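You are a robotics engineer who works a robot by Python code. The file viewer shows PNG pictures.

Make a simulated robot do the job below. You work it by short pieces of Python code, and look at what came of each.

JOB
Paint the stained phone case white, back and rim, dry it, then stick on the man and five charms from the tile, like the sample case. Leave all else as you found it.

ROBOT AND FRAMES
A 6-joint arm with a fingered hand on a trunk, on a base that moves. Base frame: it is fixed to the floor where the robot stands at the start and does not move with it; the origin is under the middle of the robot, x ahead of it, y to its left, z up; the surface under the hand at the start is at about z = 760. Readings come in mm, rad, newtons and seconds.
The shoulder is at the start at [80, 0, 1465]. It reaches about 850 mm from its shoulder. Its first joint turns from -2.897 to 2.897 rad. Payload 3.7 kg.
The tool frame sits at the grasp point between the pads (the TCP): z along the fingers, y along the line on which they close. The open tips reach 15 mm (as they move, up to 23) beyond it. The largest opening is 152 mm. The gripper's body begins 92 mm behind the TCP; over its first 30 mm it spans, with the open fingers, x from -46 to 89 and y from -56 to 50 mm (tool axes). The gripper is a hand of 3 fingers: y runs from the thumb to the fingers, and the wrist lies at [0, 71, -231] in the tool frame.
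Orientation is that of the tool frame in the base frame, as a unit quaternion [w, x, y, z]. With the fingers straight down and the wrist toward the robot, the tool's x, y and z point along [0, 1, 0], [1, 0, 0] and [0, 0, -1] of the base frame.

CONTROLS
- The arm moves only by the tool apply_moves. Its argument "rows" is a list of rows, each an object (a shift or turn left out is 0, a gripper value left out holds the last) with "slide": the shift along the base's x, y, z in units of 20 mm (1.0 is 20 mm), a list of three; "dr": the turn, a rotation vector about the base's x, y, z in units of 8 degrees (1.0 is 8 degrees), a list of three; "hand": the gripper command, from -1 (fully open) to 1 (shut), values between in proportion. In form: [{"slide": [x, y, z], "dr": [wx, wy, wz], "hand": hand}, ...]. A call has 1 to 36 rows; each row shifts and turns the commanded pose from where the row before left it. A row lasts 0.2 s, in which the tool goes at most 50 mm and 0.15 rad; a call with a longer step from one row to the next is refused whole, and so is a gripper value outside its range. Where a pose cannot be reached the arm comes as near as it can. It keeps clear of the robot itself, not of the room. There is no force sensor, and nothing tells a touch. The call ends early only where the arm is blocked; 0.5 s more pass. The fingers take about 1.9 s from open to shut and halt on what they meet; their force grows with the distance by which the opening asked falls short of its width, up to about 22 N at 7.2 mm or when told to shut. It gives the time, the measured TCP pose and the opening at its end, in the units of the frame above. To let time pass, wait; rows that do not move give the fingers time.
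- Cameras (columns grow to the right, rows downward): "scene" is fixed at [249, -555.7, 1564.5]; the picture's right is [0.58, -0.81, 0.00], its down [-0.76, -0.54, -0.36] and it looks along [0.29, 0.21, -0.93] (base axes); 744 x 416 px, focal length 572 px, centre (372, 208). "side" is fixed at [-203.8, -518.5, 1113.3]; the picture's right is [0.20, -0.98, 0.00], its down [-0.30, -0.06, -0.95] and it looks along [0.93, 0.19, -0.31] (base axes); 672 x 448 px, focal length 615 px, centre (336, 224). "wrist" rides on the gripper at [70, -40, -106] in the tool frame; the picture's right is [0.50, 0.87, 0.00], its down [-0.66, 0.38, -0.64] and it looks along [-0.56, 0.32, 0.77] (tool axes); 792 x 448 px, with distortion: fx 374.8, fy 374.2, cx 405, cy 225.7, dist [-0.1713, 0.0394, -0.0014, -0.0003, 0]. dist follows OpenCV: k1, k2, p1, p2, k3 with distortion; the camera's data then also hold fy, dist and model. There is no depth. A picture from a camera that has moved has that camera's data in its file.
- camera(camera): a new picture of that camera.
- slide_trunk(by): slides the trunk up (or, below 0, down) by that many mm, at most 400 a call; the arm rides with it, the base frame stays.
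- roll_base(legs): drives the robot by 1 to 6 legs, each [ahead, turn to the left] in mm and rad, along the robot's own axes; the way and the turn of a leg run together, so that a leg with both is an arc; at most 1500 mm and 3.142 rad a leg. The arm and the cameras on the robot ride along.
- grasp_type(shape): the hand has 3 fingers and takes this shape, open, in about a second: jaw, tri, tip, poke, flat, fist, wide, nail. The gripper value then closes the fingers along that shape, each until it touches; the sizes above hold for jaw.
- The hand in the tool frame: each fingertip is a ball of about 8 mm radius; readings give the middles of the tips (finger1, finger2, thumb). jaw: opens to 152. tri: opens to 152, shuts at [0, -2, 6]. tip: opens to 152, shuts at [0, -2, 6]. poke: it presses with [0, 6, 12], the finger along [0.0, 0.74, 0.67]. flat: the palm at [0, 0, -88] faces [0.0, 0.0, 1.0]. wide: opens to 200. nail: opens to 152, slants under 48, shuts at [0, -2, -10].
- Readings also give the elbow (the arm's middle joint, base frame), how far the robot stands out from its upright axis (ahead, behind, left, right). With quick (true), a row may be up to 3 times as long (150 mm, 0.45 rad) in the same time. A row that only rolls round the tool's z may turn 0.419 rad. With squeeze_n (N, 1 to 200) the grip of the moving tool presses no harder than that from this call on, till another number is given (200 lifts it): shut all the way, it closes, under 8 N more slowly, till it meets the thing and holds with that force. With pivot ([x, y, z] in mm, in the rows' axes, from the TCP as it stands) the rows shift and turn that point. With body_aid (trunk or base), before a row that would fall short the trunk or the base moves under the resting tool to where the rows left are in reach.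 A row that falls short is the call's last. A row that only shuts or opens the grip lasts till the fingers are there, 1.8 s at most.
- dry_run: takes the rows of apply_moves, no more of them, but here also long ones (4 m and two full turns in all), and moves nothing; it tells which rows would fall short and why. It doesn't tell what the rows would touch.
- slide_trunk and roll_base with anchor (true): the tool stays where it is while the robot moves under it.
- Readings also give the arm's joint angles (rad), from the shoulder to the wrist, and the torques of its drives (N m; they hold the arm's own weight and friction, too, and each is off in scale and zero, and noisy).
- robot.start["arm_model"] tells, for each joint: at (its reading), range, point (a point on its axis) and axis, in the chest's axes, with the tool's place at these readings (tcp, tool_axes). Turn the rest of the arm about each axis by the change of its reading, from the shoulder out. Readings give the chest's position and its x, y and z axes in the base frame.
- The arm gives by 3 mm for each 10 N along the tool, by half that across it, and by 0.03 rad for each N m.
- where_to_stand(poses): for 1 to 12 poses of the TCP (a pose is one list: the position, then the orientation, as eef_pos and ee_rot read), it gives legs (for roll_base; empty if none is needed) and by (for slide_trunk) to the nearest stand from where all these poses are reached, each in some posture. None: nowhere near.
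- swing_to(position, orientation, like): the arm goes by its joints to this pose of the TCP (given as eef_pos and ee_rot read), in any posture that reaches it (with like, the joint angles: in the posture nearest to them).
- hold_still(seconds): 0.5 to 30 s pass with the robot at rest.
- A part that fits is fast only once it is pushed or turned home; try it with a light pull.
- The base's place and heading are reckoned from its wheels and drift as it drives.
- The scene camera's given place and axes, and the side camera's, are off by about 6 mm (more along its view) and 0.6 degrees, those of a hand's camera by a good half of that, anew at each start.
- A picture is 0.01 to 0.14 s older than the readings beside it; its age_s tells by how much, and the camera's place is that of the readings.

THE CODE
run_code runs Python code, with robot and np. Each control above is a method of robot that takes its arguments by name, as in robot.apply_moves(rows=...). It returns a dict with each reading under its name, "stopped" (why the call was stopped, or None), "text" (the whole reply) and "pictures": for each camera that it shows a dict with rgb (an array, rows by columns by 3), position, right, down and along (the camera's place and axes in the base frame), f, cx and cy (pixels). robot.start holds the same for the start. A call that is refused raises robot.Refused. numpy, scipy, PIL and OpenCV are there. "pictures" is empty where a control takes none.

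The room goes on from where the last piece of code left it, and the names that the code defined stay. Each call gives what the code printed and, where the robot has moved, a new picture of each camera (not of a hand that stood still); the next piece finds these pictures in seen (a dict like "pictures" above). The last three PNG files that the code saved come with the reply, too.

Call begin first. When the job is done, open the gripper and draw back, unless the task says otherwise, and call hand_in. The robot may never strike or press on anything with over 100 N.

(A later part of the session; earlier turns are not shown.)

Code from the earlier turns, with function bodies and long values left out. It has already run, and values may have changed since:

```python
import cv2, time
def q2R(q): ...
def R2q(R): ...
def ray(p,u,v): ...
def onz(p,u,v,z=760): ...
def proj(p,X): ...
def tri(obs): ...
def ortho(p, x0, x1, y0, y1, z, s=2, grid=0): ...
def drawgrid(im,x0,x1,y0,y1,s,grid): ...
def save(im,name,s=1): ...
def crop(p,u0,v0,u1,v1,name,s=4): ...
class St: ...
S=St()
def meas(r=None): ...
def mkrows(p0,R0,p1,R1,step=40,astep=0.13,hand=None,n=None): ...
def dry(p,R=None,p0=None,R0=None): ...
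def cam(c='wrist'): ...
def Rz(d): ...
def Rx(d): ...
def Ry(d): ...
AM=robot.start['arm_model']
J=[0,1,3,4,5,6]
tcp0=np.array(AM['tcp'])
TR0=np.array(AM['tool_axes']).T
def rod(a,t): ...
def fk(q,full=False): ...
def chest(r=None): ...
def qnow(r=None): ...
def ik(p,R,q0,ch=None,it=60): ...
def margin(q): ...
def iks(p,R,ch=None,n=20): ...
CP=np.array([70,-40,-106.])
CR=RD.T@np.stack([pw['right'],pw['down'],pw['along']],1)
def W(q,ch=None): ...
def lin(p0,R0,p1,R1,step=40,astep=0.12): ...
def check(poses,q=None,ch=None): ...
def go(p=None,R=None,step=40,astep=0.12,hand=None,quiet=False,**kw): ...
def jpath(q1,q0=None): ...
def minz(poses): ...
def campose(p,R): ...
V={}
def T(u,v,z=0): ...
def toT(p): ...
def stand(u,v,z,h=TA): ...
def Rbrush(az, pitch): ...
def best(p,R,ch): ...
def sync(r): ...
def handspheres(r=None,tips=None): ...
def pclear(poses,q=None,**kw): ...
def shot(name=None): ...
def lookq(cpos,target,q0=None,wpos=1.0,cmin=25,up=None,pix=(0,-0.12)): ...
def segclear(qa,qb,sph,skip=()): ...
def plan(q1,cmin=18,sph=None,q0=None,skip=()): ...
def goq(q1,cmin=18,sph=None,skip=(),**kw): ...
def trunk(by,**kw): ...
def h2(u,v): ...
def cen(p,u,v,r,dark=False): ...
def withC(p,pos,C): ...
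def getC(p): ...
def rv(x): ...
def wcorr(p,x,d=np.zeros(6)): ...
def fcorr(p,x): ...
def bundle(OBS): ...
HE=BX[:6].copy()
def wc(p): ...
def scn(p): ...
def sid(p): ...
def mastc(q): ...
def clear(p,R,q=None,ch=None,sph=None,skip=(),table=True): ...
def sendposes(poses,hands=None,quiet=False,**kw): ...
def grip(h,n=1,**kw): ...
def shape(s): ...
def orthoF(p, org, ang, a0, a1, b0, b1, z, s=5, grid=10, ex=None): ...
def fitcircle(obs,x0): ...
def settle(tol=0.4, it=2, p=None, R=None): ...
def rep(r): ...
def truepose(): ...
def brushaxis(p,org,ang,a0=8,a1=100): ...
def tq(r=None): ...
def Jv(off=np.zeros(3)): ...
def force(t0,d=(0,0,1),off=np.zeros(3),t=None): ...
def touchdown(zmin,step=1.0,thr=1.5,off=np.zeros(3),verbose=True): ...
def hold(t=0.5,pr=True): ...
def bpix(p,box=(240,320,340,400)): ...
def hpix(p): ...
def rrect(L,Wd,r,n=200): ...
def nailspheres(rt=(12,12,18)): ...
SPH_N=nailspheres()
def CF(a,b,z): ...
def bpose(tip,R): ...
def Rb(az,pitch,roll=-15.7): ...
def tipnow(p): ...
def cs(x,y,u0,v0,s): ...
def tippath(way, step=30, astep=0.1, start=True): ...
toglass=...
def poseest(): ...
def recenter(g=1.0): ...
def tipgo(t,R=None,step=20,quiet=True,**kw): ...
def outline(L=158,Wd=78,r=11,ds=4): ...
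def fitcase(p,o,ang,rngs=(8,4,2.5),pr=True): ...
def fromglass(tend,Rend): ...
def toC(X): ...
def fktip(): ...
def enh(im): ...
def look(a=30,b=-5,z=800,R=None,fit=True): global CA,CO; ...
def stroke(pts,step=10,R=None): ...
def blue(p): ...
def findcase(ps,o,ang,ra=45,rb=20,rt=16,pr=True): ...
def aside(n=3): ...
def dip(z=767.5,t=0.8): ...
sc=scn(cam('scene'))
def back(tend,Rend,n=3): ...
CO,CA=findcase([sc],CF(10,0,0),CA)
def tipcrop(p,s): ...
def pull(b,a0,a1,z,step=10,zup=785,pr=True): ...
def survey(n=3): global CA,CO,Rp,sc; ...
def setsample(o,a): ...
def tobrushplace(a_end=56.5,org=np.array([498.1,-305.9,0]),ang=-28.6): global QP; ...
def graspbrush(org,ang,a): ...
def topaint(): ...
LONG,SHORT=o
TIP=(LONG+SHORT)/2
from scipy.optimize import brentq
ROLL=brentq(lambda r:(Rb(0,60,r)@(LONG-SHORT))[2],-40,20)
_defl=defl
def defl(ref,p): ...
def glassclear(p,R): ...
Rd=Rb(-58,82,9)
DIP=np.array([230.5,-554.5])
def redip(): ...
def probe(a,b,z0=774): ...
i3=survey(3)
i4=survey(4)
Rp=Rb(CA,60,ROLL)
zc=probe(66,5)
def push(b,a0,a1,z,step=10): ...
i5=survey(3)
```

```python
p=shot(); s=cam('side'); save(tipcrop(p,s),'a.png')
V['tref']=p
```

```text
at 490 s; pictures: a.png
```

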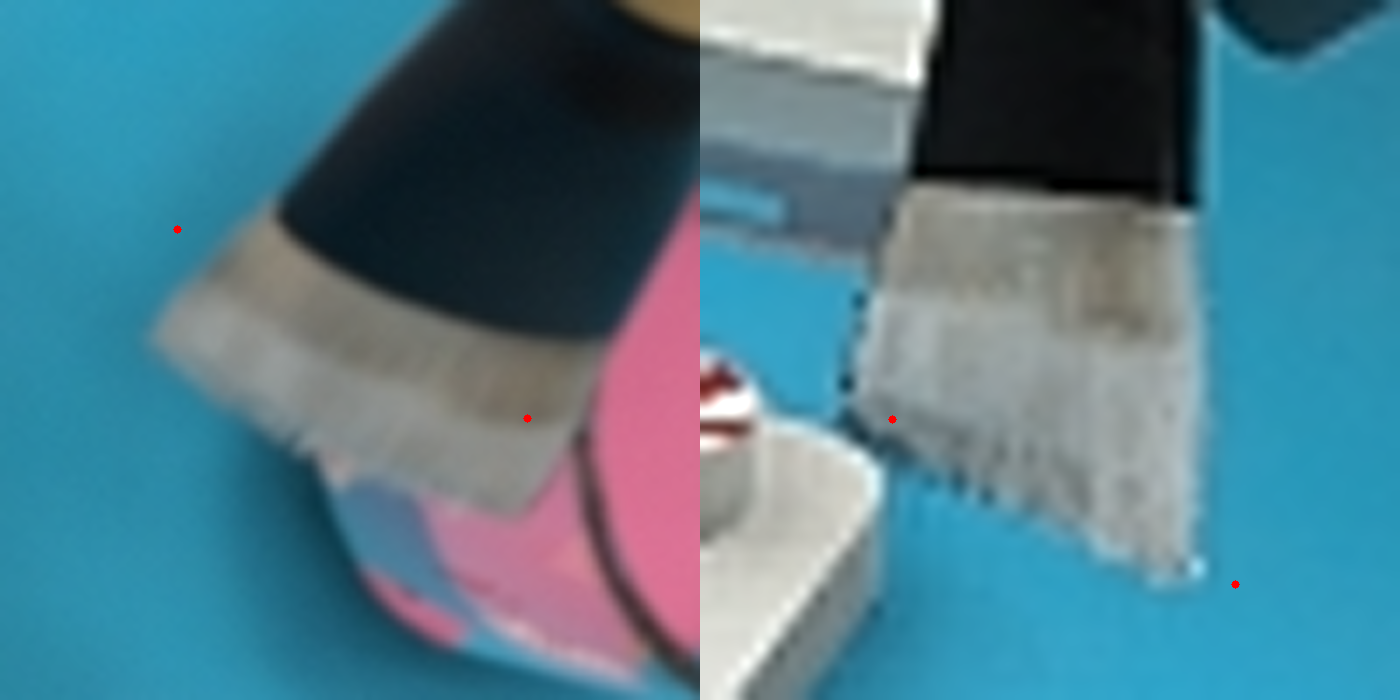

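```python
uv=proj(sid(s),tipnow(p))[0].astype(int); o=[]
pixL,pixS=np.array(cs(526,517,240,305,7)),np.array(cs(148,340,240,305,7))
for n,a,b in [('long',pixL,cs(1198-700,588,uv[0]-25,uv[1]-35,14)),('short',pixS,cs(848-700,420,uv[0]-25,uv[1]-35,14))]:
    X,e=tri([(wc(p),*a),(sid(s),*b)]); print(n,e,p['TR'].T@(X-p['Tp'])); o.append(p['TR'].T@(X-p['Tp']))
GC=np.array([0,-6.5,-9.]); print([np.linalg.norm(x-GC) for x in (LONG,SHORT,*o)])
TR_={'ref':p,'pix':(pixL,pixS),'L':[np.linalg.norm(x-GC) for x in o],'box':((306,343,326,362),(278,330,298,352))}
def toolray(u,v):
    c=dict(V['tref']); c=withC(c,CP+HE[:3],rv(HE[3:])@CR); return ray(c,u,v)
def track(p=None,pr=True):
    global LONG,SHORT,TIP,ROLL
    p=p or shot(); out=[]
    for px,L,box in zip(TR_['pix'],TR_['L'],TR_['box']):
        d=_defl(TR_['ref'],p,box); o_,dd=toolray(*(px+d*1.1)); w=o_-GC; b=w@dd; t=-b+np.sqrt(b*b-w@w+L*L); out.append(o_+t*dd)
    LONG,SHORT=out; TIP=(LONG+SHORT)/2
    ROLL=brentq(lambda r:(Rb(0,60,r)@(LONG-SHORT))[2],-45,25)
    if pr: print('track',LONG,SHORT,'roll',round(ROLL,1))
track(p)
def defl(ref,p): return _defl(ref,p,(283,333,320,365))
Rp=Rb(CA,65,ROLL+30); print(Rp@(LONG-TIP),Rp@(SHORT-TIP))
back(CF(-60,-39,790),Rp); recenter(0.5); track()
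zc=probe(-60,-35,776)
pull(-35,-66,55,zc-3,step=24)
i6=survey(4); save(np.hstack([i5,i6]),'o.png'); track()
crop(sc,425,140,565,255,'c.png',7)
```

```text
long [0.11139649427529667, 0.03130052679837797] [-94.82   6.6  -17.33]
short [1.077433459202412, 0.4435166492192993] [-85.53 -21.67 -17.41]
[np.float64(95.25893117684738), np.float64(86.54146760739172), np.float64(96.08345215660867), np.float64(87.2682780558588)]
track [-94.82   6.61 -17.31] [-85.42 -22.05 -17.75] roll -18.6
[ -6.74 -11.64  -6.83] [ 6.74 11.64  6.83]
recenter [ 1.15 -0.08 -0.12]
track [-94.85   6.47 -17.19] [-85.4  -22.17 -17.81] roll -18.9
probe cmd 770.0 fk 771.1 defl [-1.    2.25]
end [ 53.46 -36.22 766.42] [ 0.64 -0.24 -0.14] defl [-1.5   6.75] gap 14.3
case [ 610.4  -513.47    0.  ] -16.3 moved [1.86 5.21 0.  ] 1.1
track [-94.68   6.32 -19.18] [-85.22 -21.78 -19.97] roll -19.5
at 507 s; pictures: scene, wrist, side, o.png, c.png
```

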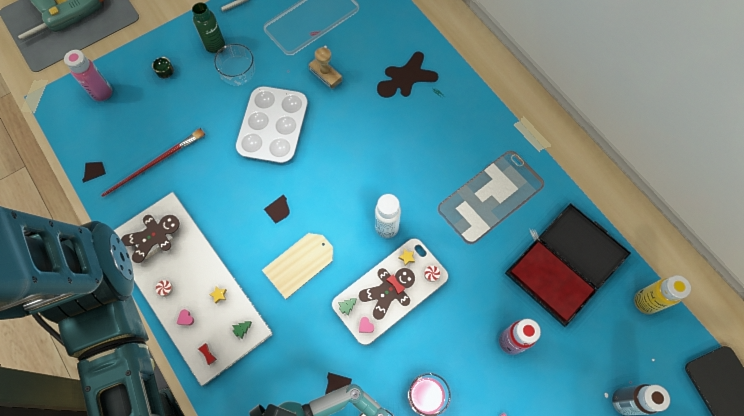

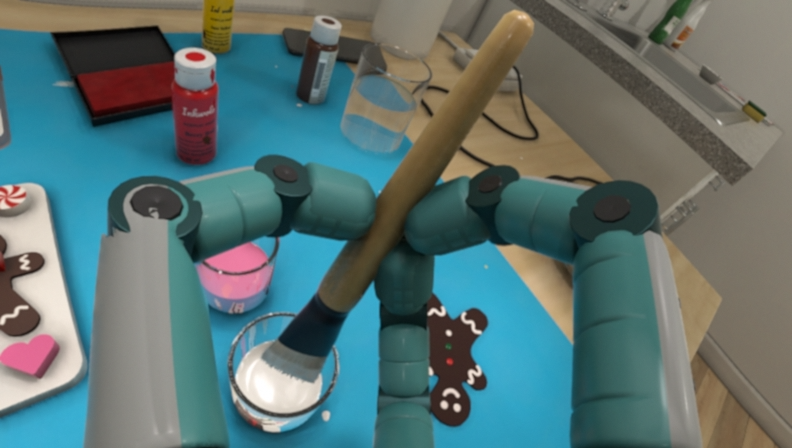

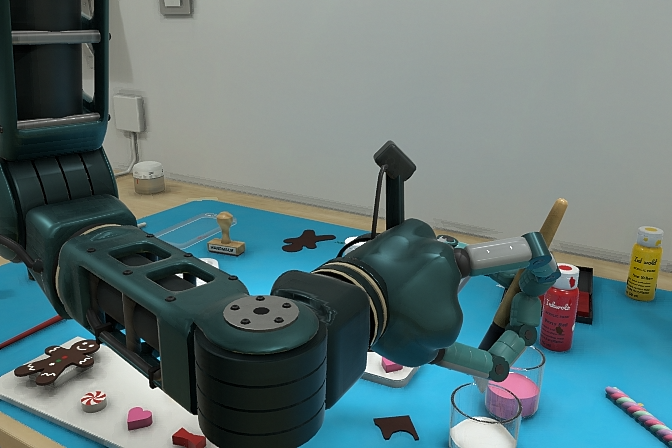

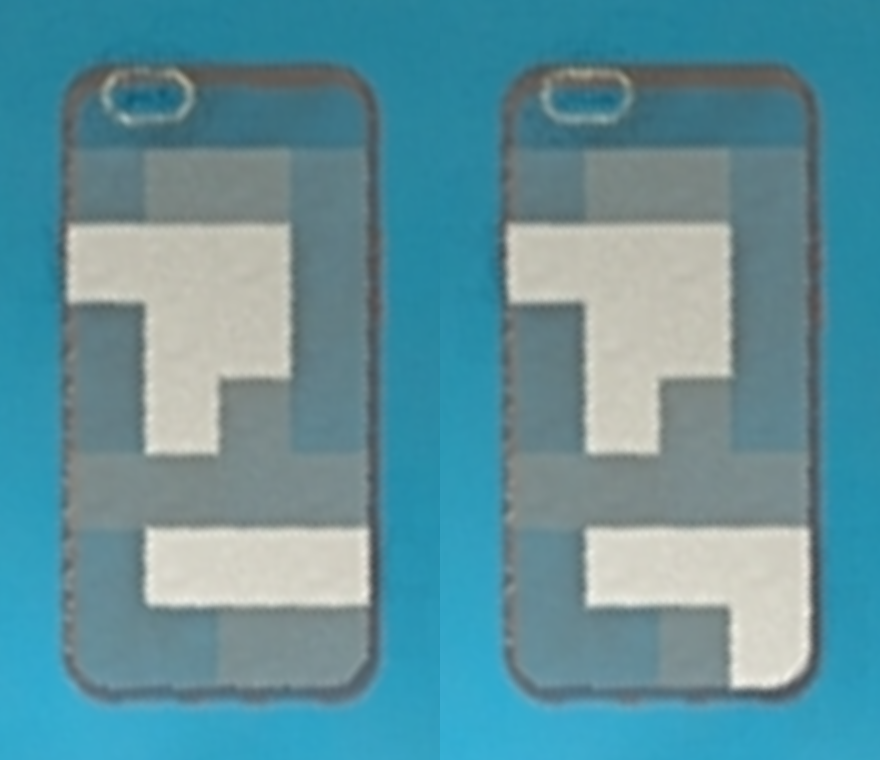

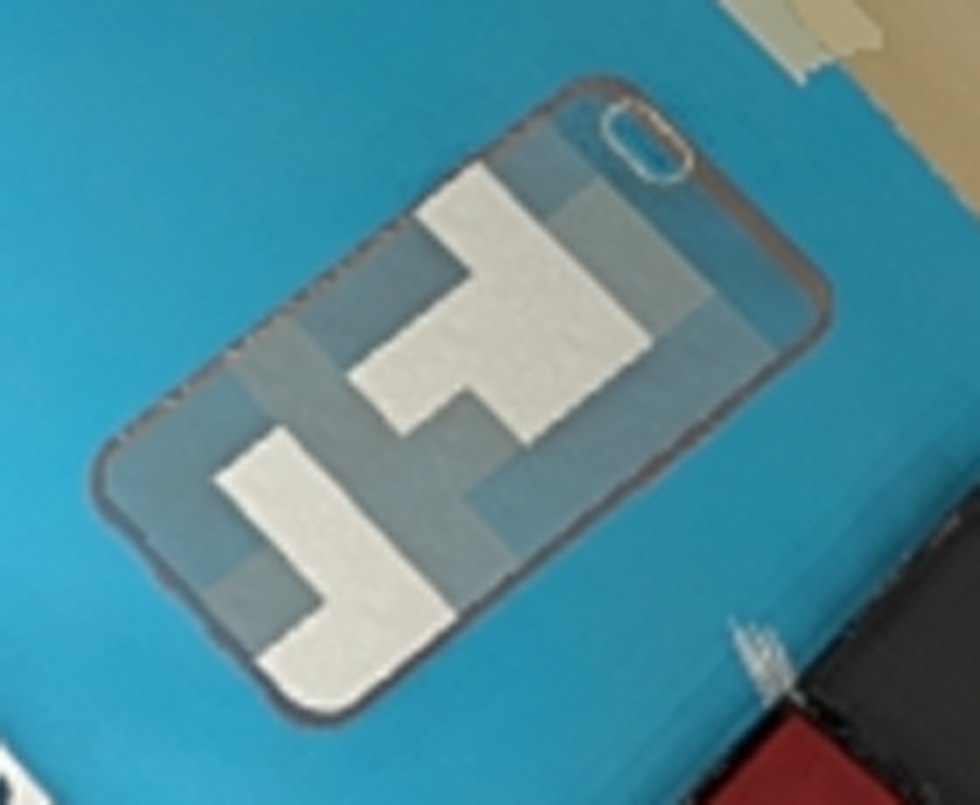

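```python
p=wc(shot()); 
def glassim(p): return cv2.resize(p['rgb'][300:440,210:370],None,fx=4,fy=4,interpolation=cv2.INTER_CUBIC)
tipgo([*DIP,815]); recenter(0.6); tipgo([*DIP,785],step=12); print(glassclear(S.p,S.R)); g=[glassim(shot())]
tipgo([*DIP,771],step=7); print(glassclear(S.p,S.R),fktip(),tq()); g.append(glassim(shot())); robot.hold_still(seconds=1.5)
tipgo([*DIP,800],step=10); tipgo([*DIP,835]); tipgo(*toglass[2],step=30); save(np.hstack(g),'g.png')
Rv=Rb(CA+10,62,-10); back(CF(-10,-75,812),Rv); p=shot('v1'); save(p,'a.png',2); crop(cam('side'),385,235,495,315,'s.png',9)
```

```text
recenter [-1.23  0.46 -0.12]
[np.float64(6.55641064601485), np.float64(11.719534422077313)]
[np.float64(6.55641064601485), np.float64(3.8879803032885167)] [ 230.12 -555.29  771.46] [ 0.    1.12  3.72  0.5  -0.1   0.  ]
at 518 s; pictures: scene, wrist, side, g.png, a.png, s.png
```

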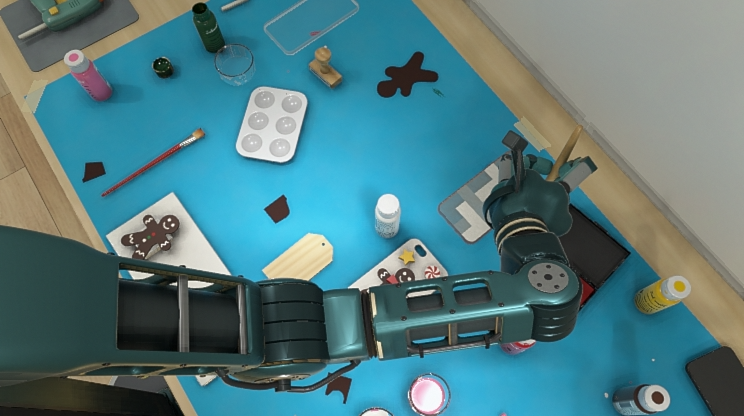

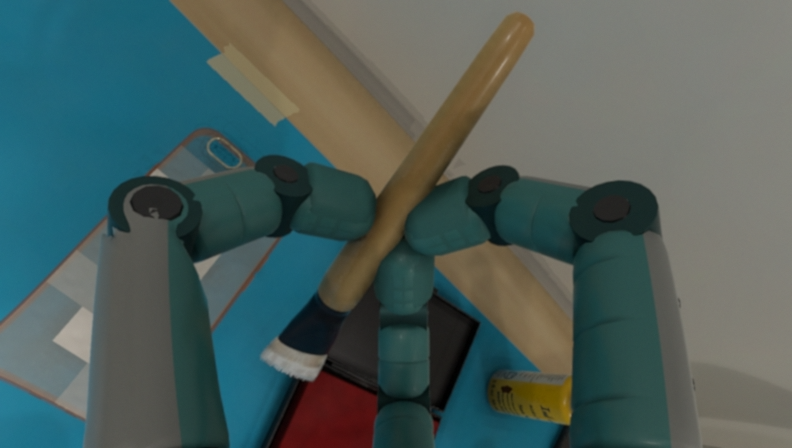

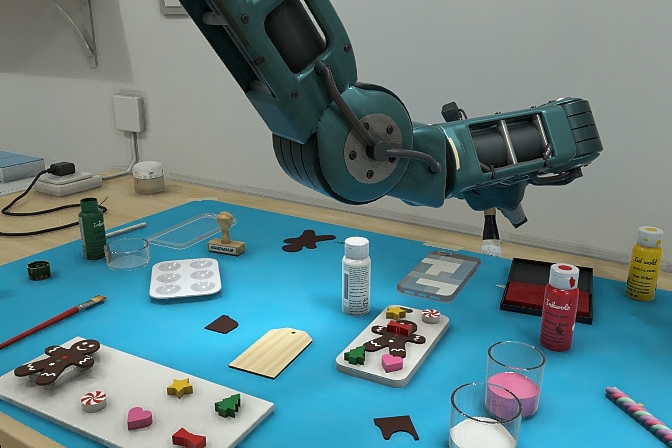

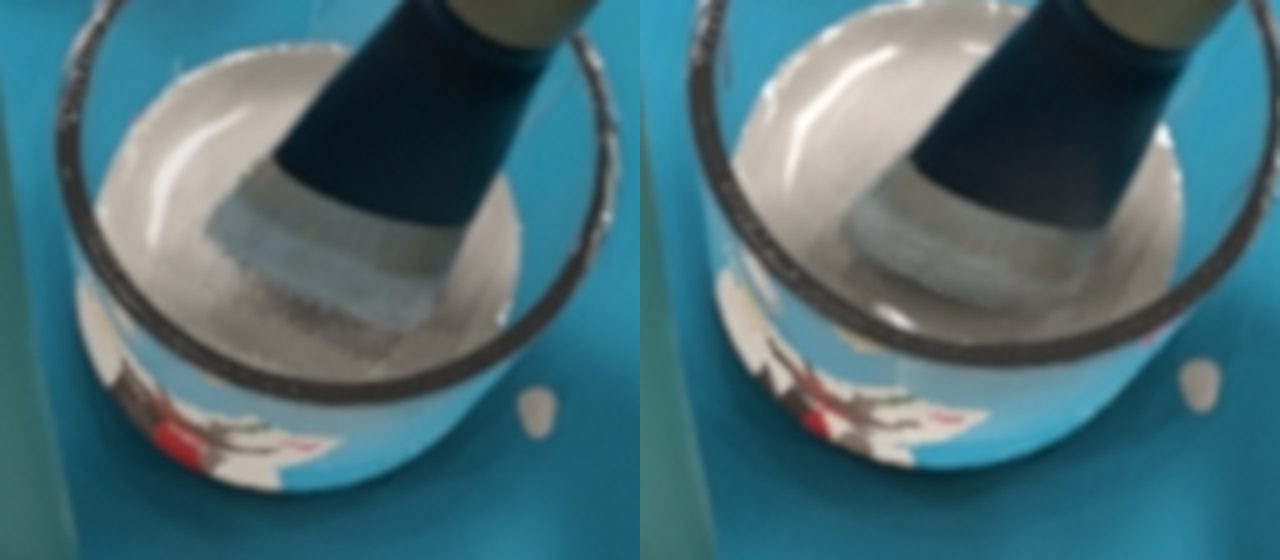

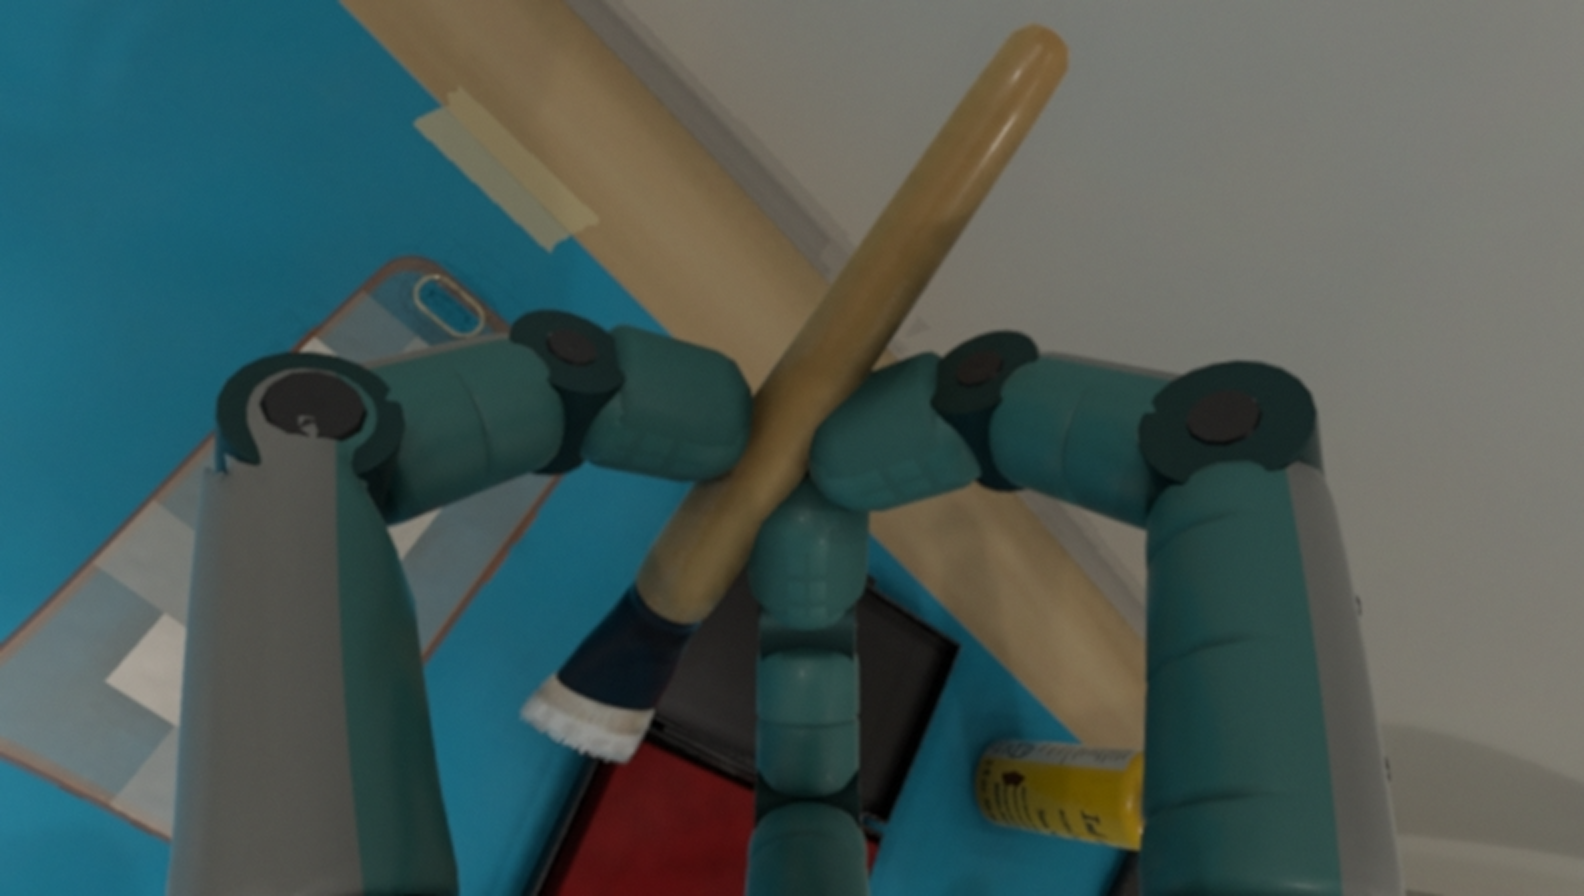

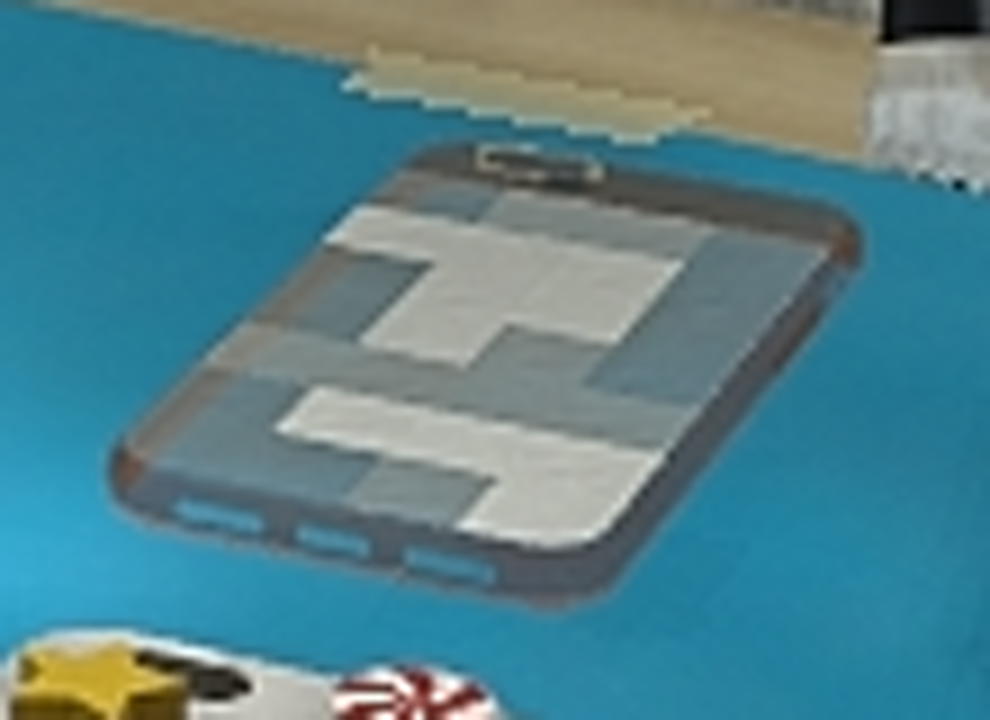

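```python
track(); Rp=Rb(CA,65,ROLL+2); ds=Rz(CA).T@Rp@(SHORT-TIP); print(ds)
tipgo(CF(-55,-60,790),Rp); recenter(0.6)
b0=-39-ds[1]
tipgo(CF(-60,b0-4,772)); tipgo(CF(-60,b0-4,764.5),step=5); ref=shot(); print(toC(fktip()),tq())
ims=[]
for a,db in [(-30,1),(0,3),(30,5),(55,6)]:
    tipgo(CF(a,b0+db,764.5),step=15); p=shot(); print(toC(fktip()),tq(),defl(ref,p)); ims.append(p['rgb'][270:448,205:385])
tipgo(CF(55,b0-5,768)); tipgo(CF(30,-75,812)); 
save(np.hstack(ims),'a.png',2.2); crop(cam('side'),385,235,495,315,'s.png',9)
```

```text
track [-94.86   5.68 -18.28] [-85.16 -22.61 -19.19] roll -19.9
[-0.3  14.95  0.43]
recenter [0.19 1.15 0.47]
[-59.69 -58.18 763.54] [ 0.33 10.15  5.4   0.89  0.33 -0.21]
[-29.87 -52.48 764.09] [ 0.57 10.75  5.65  0.82  0.17 -0.16] [ 0.   -0.25]
[ -0.58 -50.08 764.73] [ 0.4  11.9   5.66  0.82  0.23 -0.19] [ 0.   -0.25]
[ 31.02 -50.16 765.03] [ 0.4  13.59  5.48  0.78  0.19 -0.18] [ 0.  -0.5]
[ 54.94 -49.24 765.65] [ 0.71 14.01  5.48  0.67  0.05 -0.16] [-0.25 -1.  ]
at 526 s; pictures: scene, wrist, side, a.png, s.png
```

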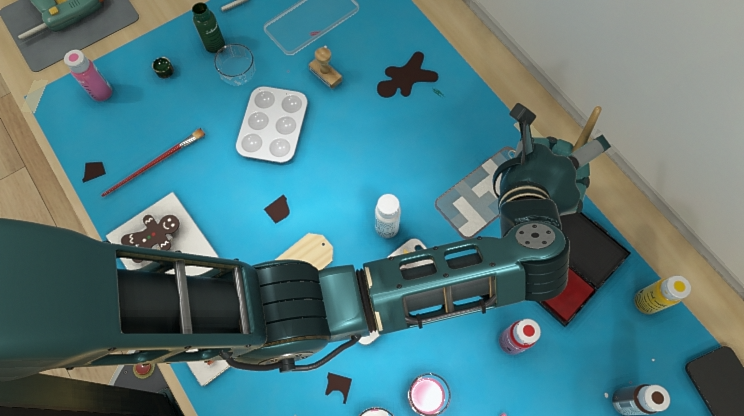

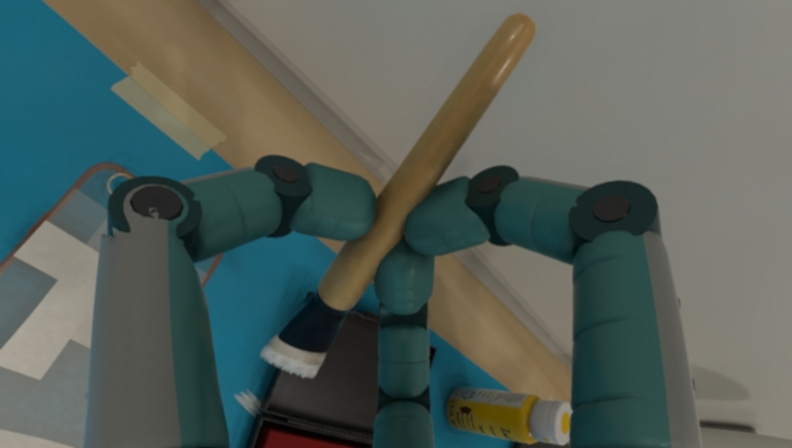

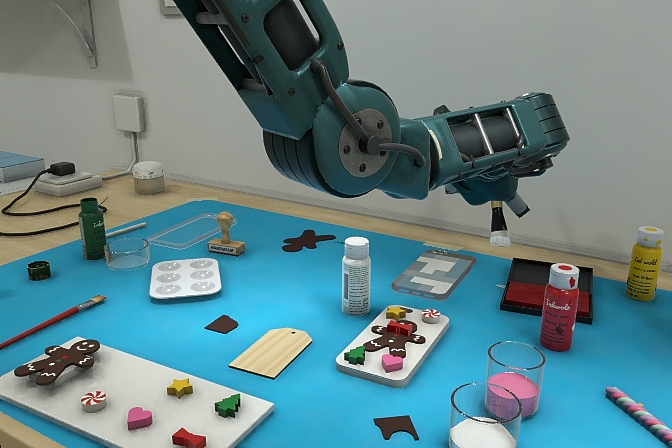

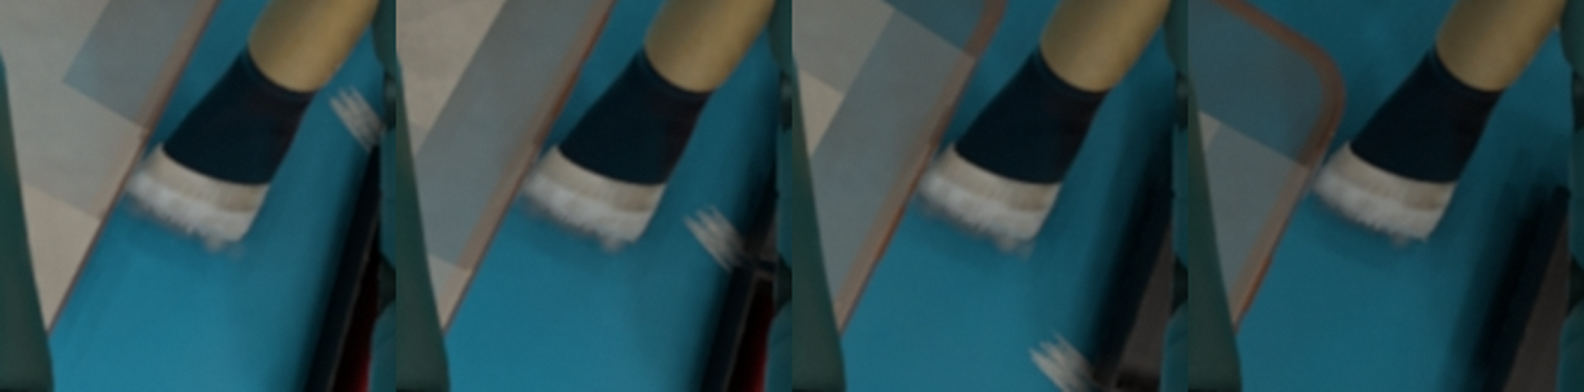

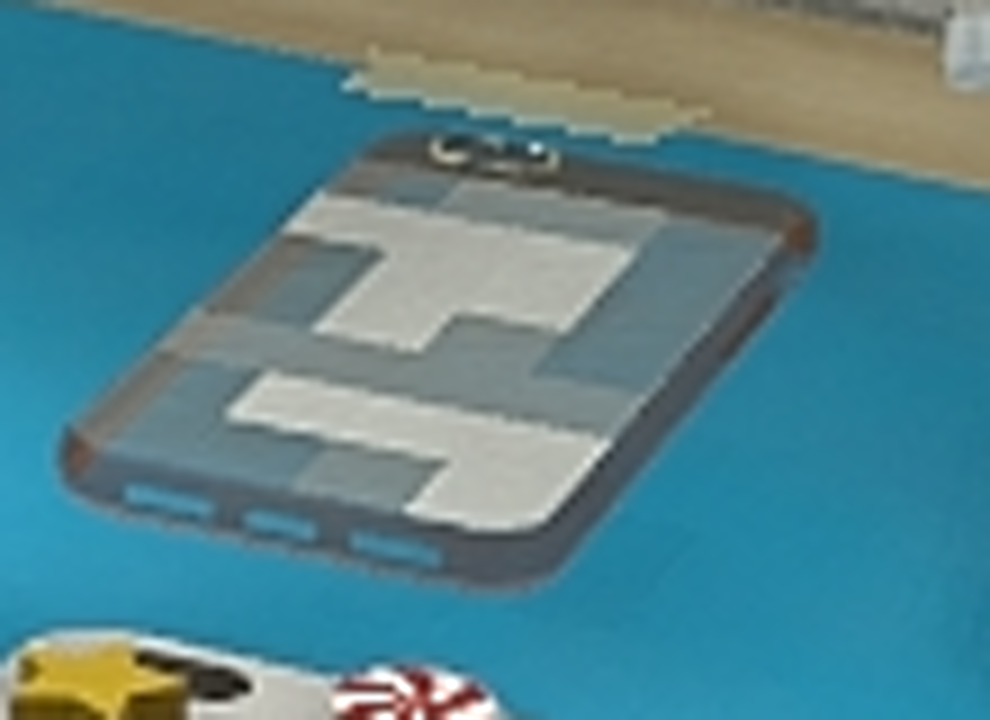

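```python
V['sA']=cam('side')
i7=survey(3); track()
Rp=Rb(CA,65,ROLL+2); ds=Rz(CA).T@Rp@(SHORT-TIP); b0=-39-ds[1]
back(CF(-25,b0-6,790),Rp); recenter(0.6)
tipgo(CF(-25,b0-4,772)); tipgo(CF(-25,b0-3,765),step=5)
pts=[]
for i in range(8): pts.append(((25 if i%2==0 else -25),b0+i*0.9,765))
stroke(pts,step=17); print(toC(fktip()),tq())
tipgo(CF(-25,b0-3,768)); tipgo(CF(0,-75,812)); V['sB']=cam('side')
save(np.hstack([V[k]['rgb'][235:315,380:495] for k in ('sA','sB')]),'s.png',7)
```

```text
case [ 614.18 -505.94    0.  ] -16.5 moved [1.51 8.3  0.  ] -0.2
track [-94.98   5.64 -16.94] [-85.29 -22.64 -18.03] roll -20.1
recenter [-0.46  0.71 -0.78]
Traceback (most recent call last):
  File "code80", line 9, in <module>
    stroke(pts,step=17); print(toC(fktip()),tq())
    ~~~~~~^^^^^^^^^^^^^
  File "code55", line 11, in stroke
    ps=tippath([(CF(*t),R) for t in pts],step=step); ok,i=check(ps); assert ok,i
                                                                            ^^
AssertionError: (0, 24, np.float64(7.345), array([ 2.58, -1.15,  2.57,  1.45, -1.58, -0.6 ]))
at 533 s; pictures: scene, wrist, side
```

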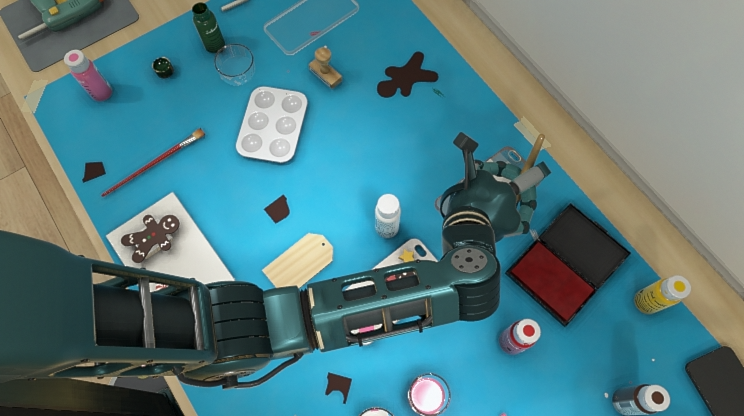

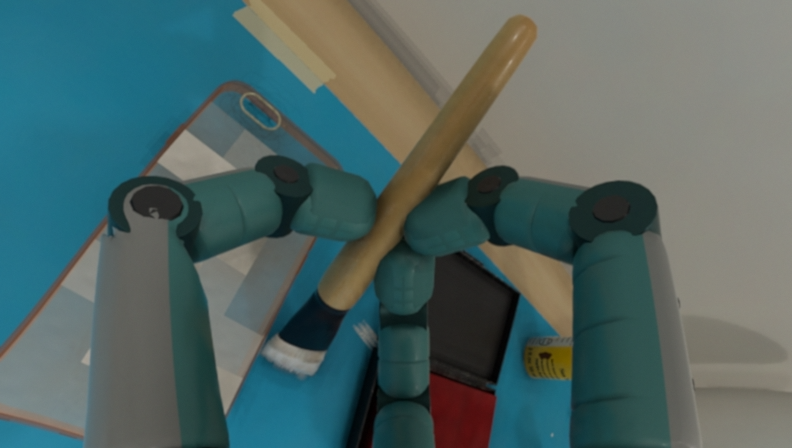

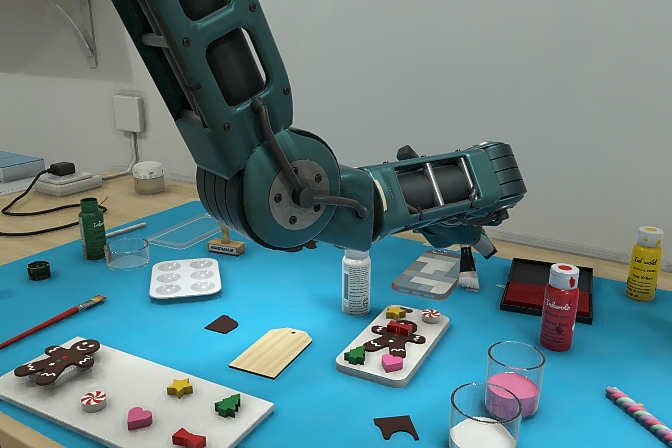

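```python
way_=pts
pts=np.array(AM['point'])[J]
def fk(q,full=False,pts=pts.copy(),axs=axs.copy(),at=at.copy()):
    R=np.eye(3);t=np.zeros(3);P=[];A=[]
    for i in range(6):
        P.append(R@pts[i]+t);A.append(R@axs[i])
        Ri=rod(axs[i],q[i]-at[i]); ti=pts[i]-Ri@pts[i]
        t=R@ti+t; R=R@Ri
    if full: return R@tcp0+t,R@TR0,np.array(P),np.array(A)
    return R@tcp0+t,R@TR0
print(toC(fktip()))
stroke(way_,step=17); print(toC(fktip()),tq())
tipgo(CF(-25,b0-3,768)); tipgo(CF(0,-75,812)); V['sB']=cam('side')
save(np.hstack([V[k]['rgb'][235:315,380:495] for k in ('sA','sB')]),'s.png',7)
```

```text
[-25.97 -58.25 765.94]
[-25.2  -49.59 766.32] [ 0.52 11.36  5.13  0.88  0.35 -0.25]
at 540 s; pictures: scene, wrist, side, s.png
```

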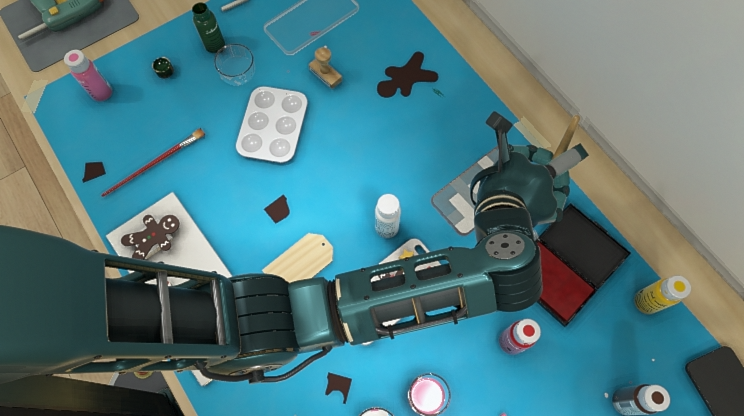

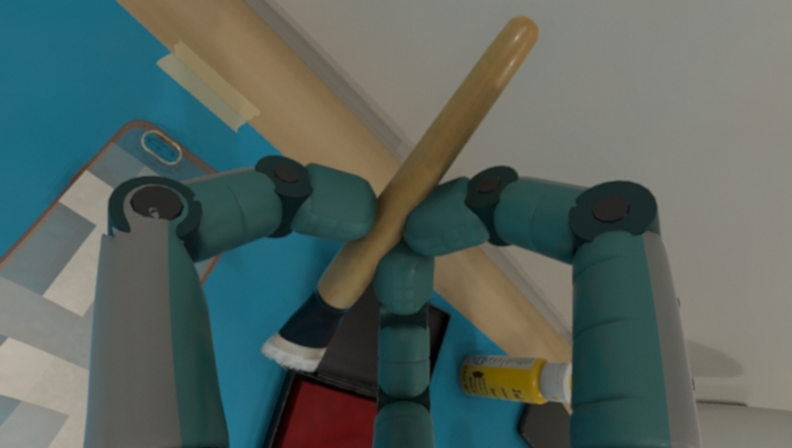

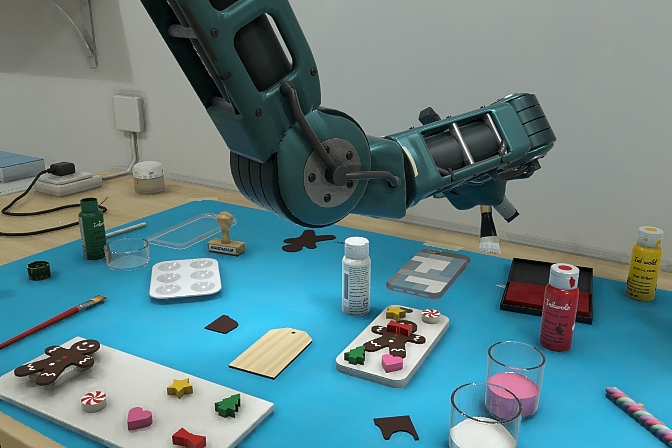

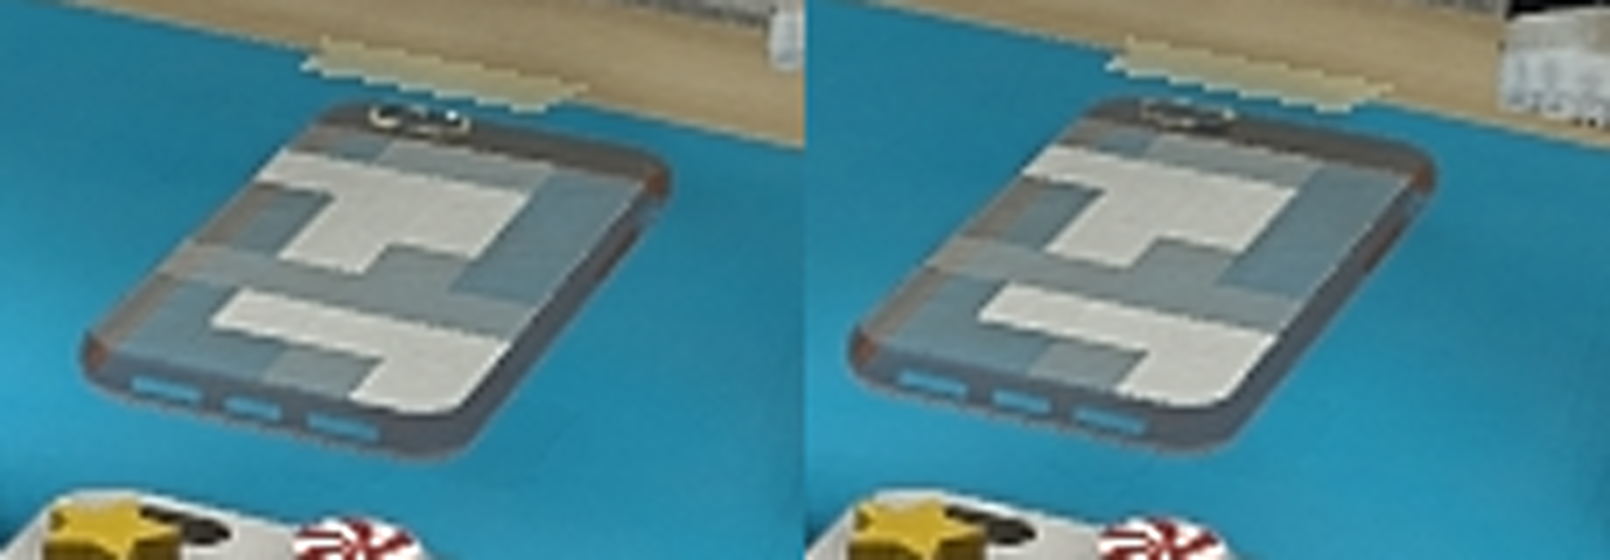

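```python
def redip():
    tipgo(toglass[3][0],Rd,step=30); tipgo([*DIP,815]); track(recenter(0.6),pr=False); tipgo([*DIP,785],step=12); tipgo([*DIP,772.3],step=7); robot.hold_still(seconds=1.2)
    tipgo([*DIP,800],step=10); tipgo([*DIP,835]); tipgo(*toglass[2],step=30)
i8=survey(3); track(); p=shot(); save(tipcrop(p,cam('side')),'a.png'); print(S.last['fingertips'],S.last['finger_gap'])
for pi_ in (50,60,70):
  for dr in (45,55,65):
    for daz in (0,-15,-30):
        R=Rb(CA+daz,pi_,ROLL+dr); e=Rz(CA).T@R@(LONG-SHORT); o=[]
        for a in (-60,40):
            pp=CF(a,-42,766)-R@LONG; q,er=ik(pp,R,[0.2,0.3,1.2,1.0,-1.1,0.4]); o.append(None if er>1e-3 else clear(pp,R,q,sph=SPH_N)[:2])
        print(pi_,dr,daz,'theta',round(np.degrees(np.arctan2(-e[2],-e[1])),0),o)
```

```text
case [ 615.6  -498.07    0.  ] -16.1 moved [-0.88  7.94  0.  ] 0.5
track [-95.31   4.37 -14.55] [-85.44 -22.68 -16.29] roll -22.0
[[8.1, 4.7, -13.0], [-7.9, 5.3, -12.5], [0.1, -18.7, -10.9]] 14.3
50 45 0 theta 38.0 [(31.5, 'ink1'), (24.1, 'ink2')]
50 45 -15 theta 43.0 [(27.2, 'ink1'), (25.3, 'ink2')]
50 45 -30 theta 52.0 [(26.0, 'ink1'), (23.2, 'ink2')]
50 55 0 theta 47.0 [(21.6, 'ink1'), (17.0, 'ink2')]
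50 55 -15 theta 55.0 [(19.3, 'ink1'), (17.3, 'ink2')]
50 55 -30 theta 66.0 [(20.1, 'ink1'), (17.0, 'ink2')]
50 65 0 theta 58.0 [(12.2, 'ink1'), (5.6, 'red')]
50 65 -15 theta 67.0 [(11.7, 'ink1'), (10.2, 'ink2')]
50 65 -30 theta 80.0 [(14.6, 'ink1'), (10.2, 'ink2')]
60 45 0 theta 40.0 [(33.9, 'ink1'), (14.2, 'red')]
60 45 -15 theta 45.0 [(34.2, 'ink1'), (27.4, 'ink2')]
60 45 -30 theta 52.0 [(34.3, 'ink1'), (30.0, 'ink2')]
60 55 0 theta 50.0 [(26.8, 'ink1'), (-4.4, 'red')]
60 55 -15 theta 56.0 [(25.8, 'ink1'), (21.2, 'ink2')]
60 55 -30 theta 64.0 [(27.6, 'ink1'), (22.7, 'ink2')]
60 65 0 theta 60.0 [(16.8, 'ink1'), (-21.7, 'red')]
60 65 -15 theta 67.0 [(17.3, 'ink1'), (13.5, 'ink2')]
60 65 -30 theta 76.0 [(19.4, 'red'), (14.8, 'ink2')]
70 45 0 theta 42.0 [(20.7, 'pinkg'), (-10.0, 'red')]
70 45 -15 theta 45.0 [(33.5, 'table'), (29.0, 'ink2')]
70 45 -30 theta 51.0 [(20.5, 'white'), (12.4, 'white')]
70 55 0 theta 52.0 [(3.1, 'pinkg'), (-26.5, 'red')]
70 55 -15 theta 56.0 [(18.0, 'pinkg'), (22.4, 'ink2')]
70 55 -30 theta 62.0 [(26.5, 'table'), (11.0, 'white')]
70 65 0 theta 62.0 [(-15.1, 'pinkg'), None]
70 65 -15 theta 66.0 [(1.8, 'pinkg'), (15.3, 'ink2')]
70 65 -30 theta 73.0 [(13.9, 'samp1'), (11.3, 'white')]
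at 543 s; pictures: scene, wrist, side, a.png
```

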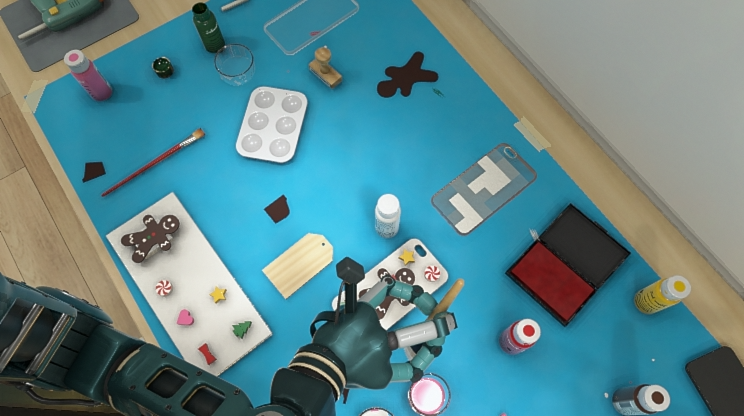

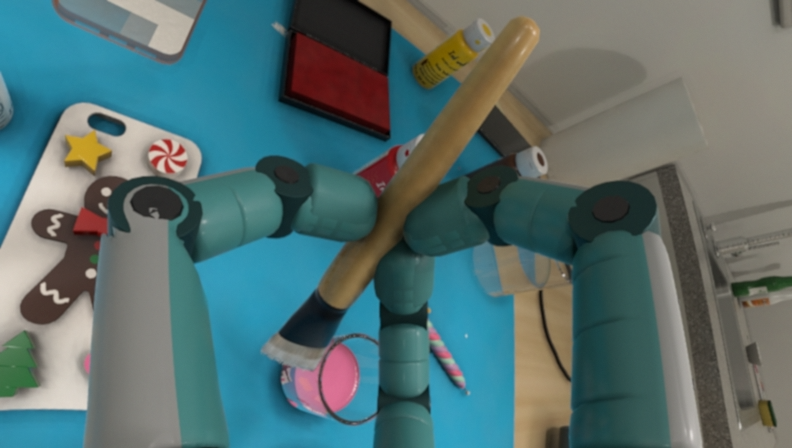

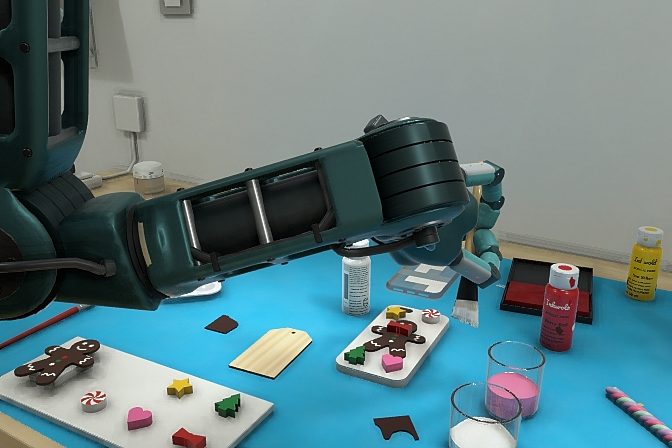

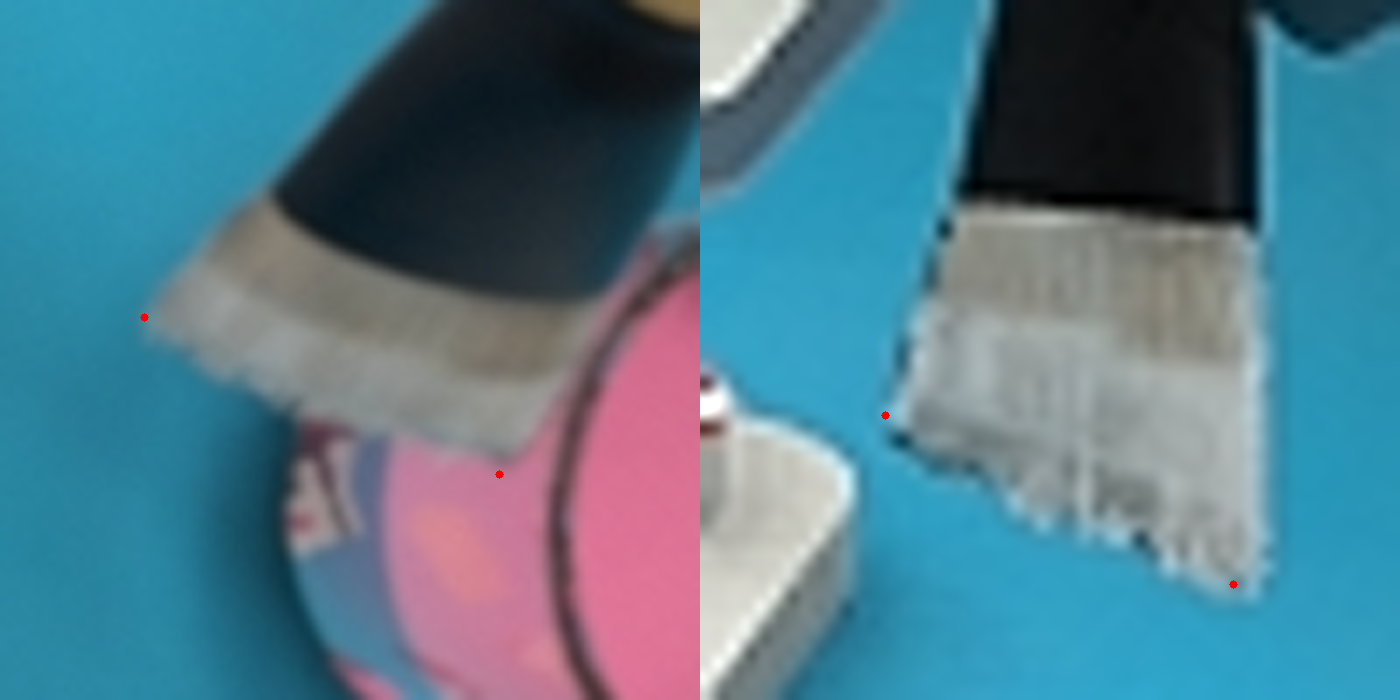

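```python
def onsphere(px,L):
    o_,dd=toolray(*px); w=o_-GC; b=w@dd; t=-b+np.sqrt(b*b-w@w+L*L); return o_+t*dd
def settips(pl,ps_,pr=True):
    global LONG,SHORT,TIP,ROLL
    LONG,SHORT=onsphere(pl,TR_['L'][0]),onsphere(ps_,TR_['L'][1]); TIP=(LONG+SHORT)/2
    ROLL=brentq(lambda r:(Rb(0,60,r)@(LONG-SHORT))[2],-50,25)
    if pr: print('tips',LONG,SHORT,'w',round(np.linalg.norm(LONG-SHORT),1),'roll',round(ROLL,1))
settips(cs(520,458,240,305,7),cs(143,328,240,305,7))
def redip():
    tipgo(toglass[3][0],Rd,step=30); tipgo([*DIP,815]); recenter(0.6); tipgo([*DIP,785],step=12); tipgo([*DIP,772.3],step=7); robot.hold_still(seconds=1.2)
    tipgo([*DIP,800],step=10); tipgo([*DIP,835]); tipgo(*toglass[2],step=30)
print(glassclear(*bpose([*DIP,772.3],Rd)))
redip(); tipgo(*toglass[1],step=30)
def corners(p):
    F=cv2.resize(blue(p)[300:410,235:355],None,fx=4,fy=4,interpolation=cv2.INTER_CUBIC); F=cv2.GaussianBlur(F,(0,0),2)
    m=(F<0.33).astype(np.uint8); n,lab=cv2.connectedComponents(m)
    seed=(proj(wc(p),p['Tp']+p['TR']@(TIP+[6,0,0]))[0]-[235,300])*4
    m=lab==lab[int(seed[1]),int(seed[0])]; y,x=np.nonzero(m); o=[]
    for d in ([0.35,1],[-1,0.25]):
        sc_=x*d[0]+y*d[1]; k=sc_>sc_.max()-1.5; o.append(np.array([(x[k].mean()+.5)/4-.5+235,(y[k].mean()+.5)/4-.5+300]))
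    return o,m
p=shot(); o,m=corners(p); print(o); settips(*o); save(tipcrop(p,cam('side')),'a.png'); save((m*255).astype(np.uint8),'m.png')
```

```text
tips [-95.24   5.6  -12.93] [-85.4  -22.56 -17.08] w 30.1 roll -23.9
[np.float64(7.319392452439768), np.float64(6.558917890957424)]
recenter [ 0.21 -0.44  0.52]
[array([313.49, 368.88]), array([261.57, 350.41])]
tips [-95.29   5.34 -12.38] [-85.57 -22.01 -16.28] w 29.3 roll -24.0
at 553 s; pictures: scene, wrist, side, a.png, m.png
```

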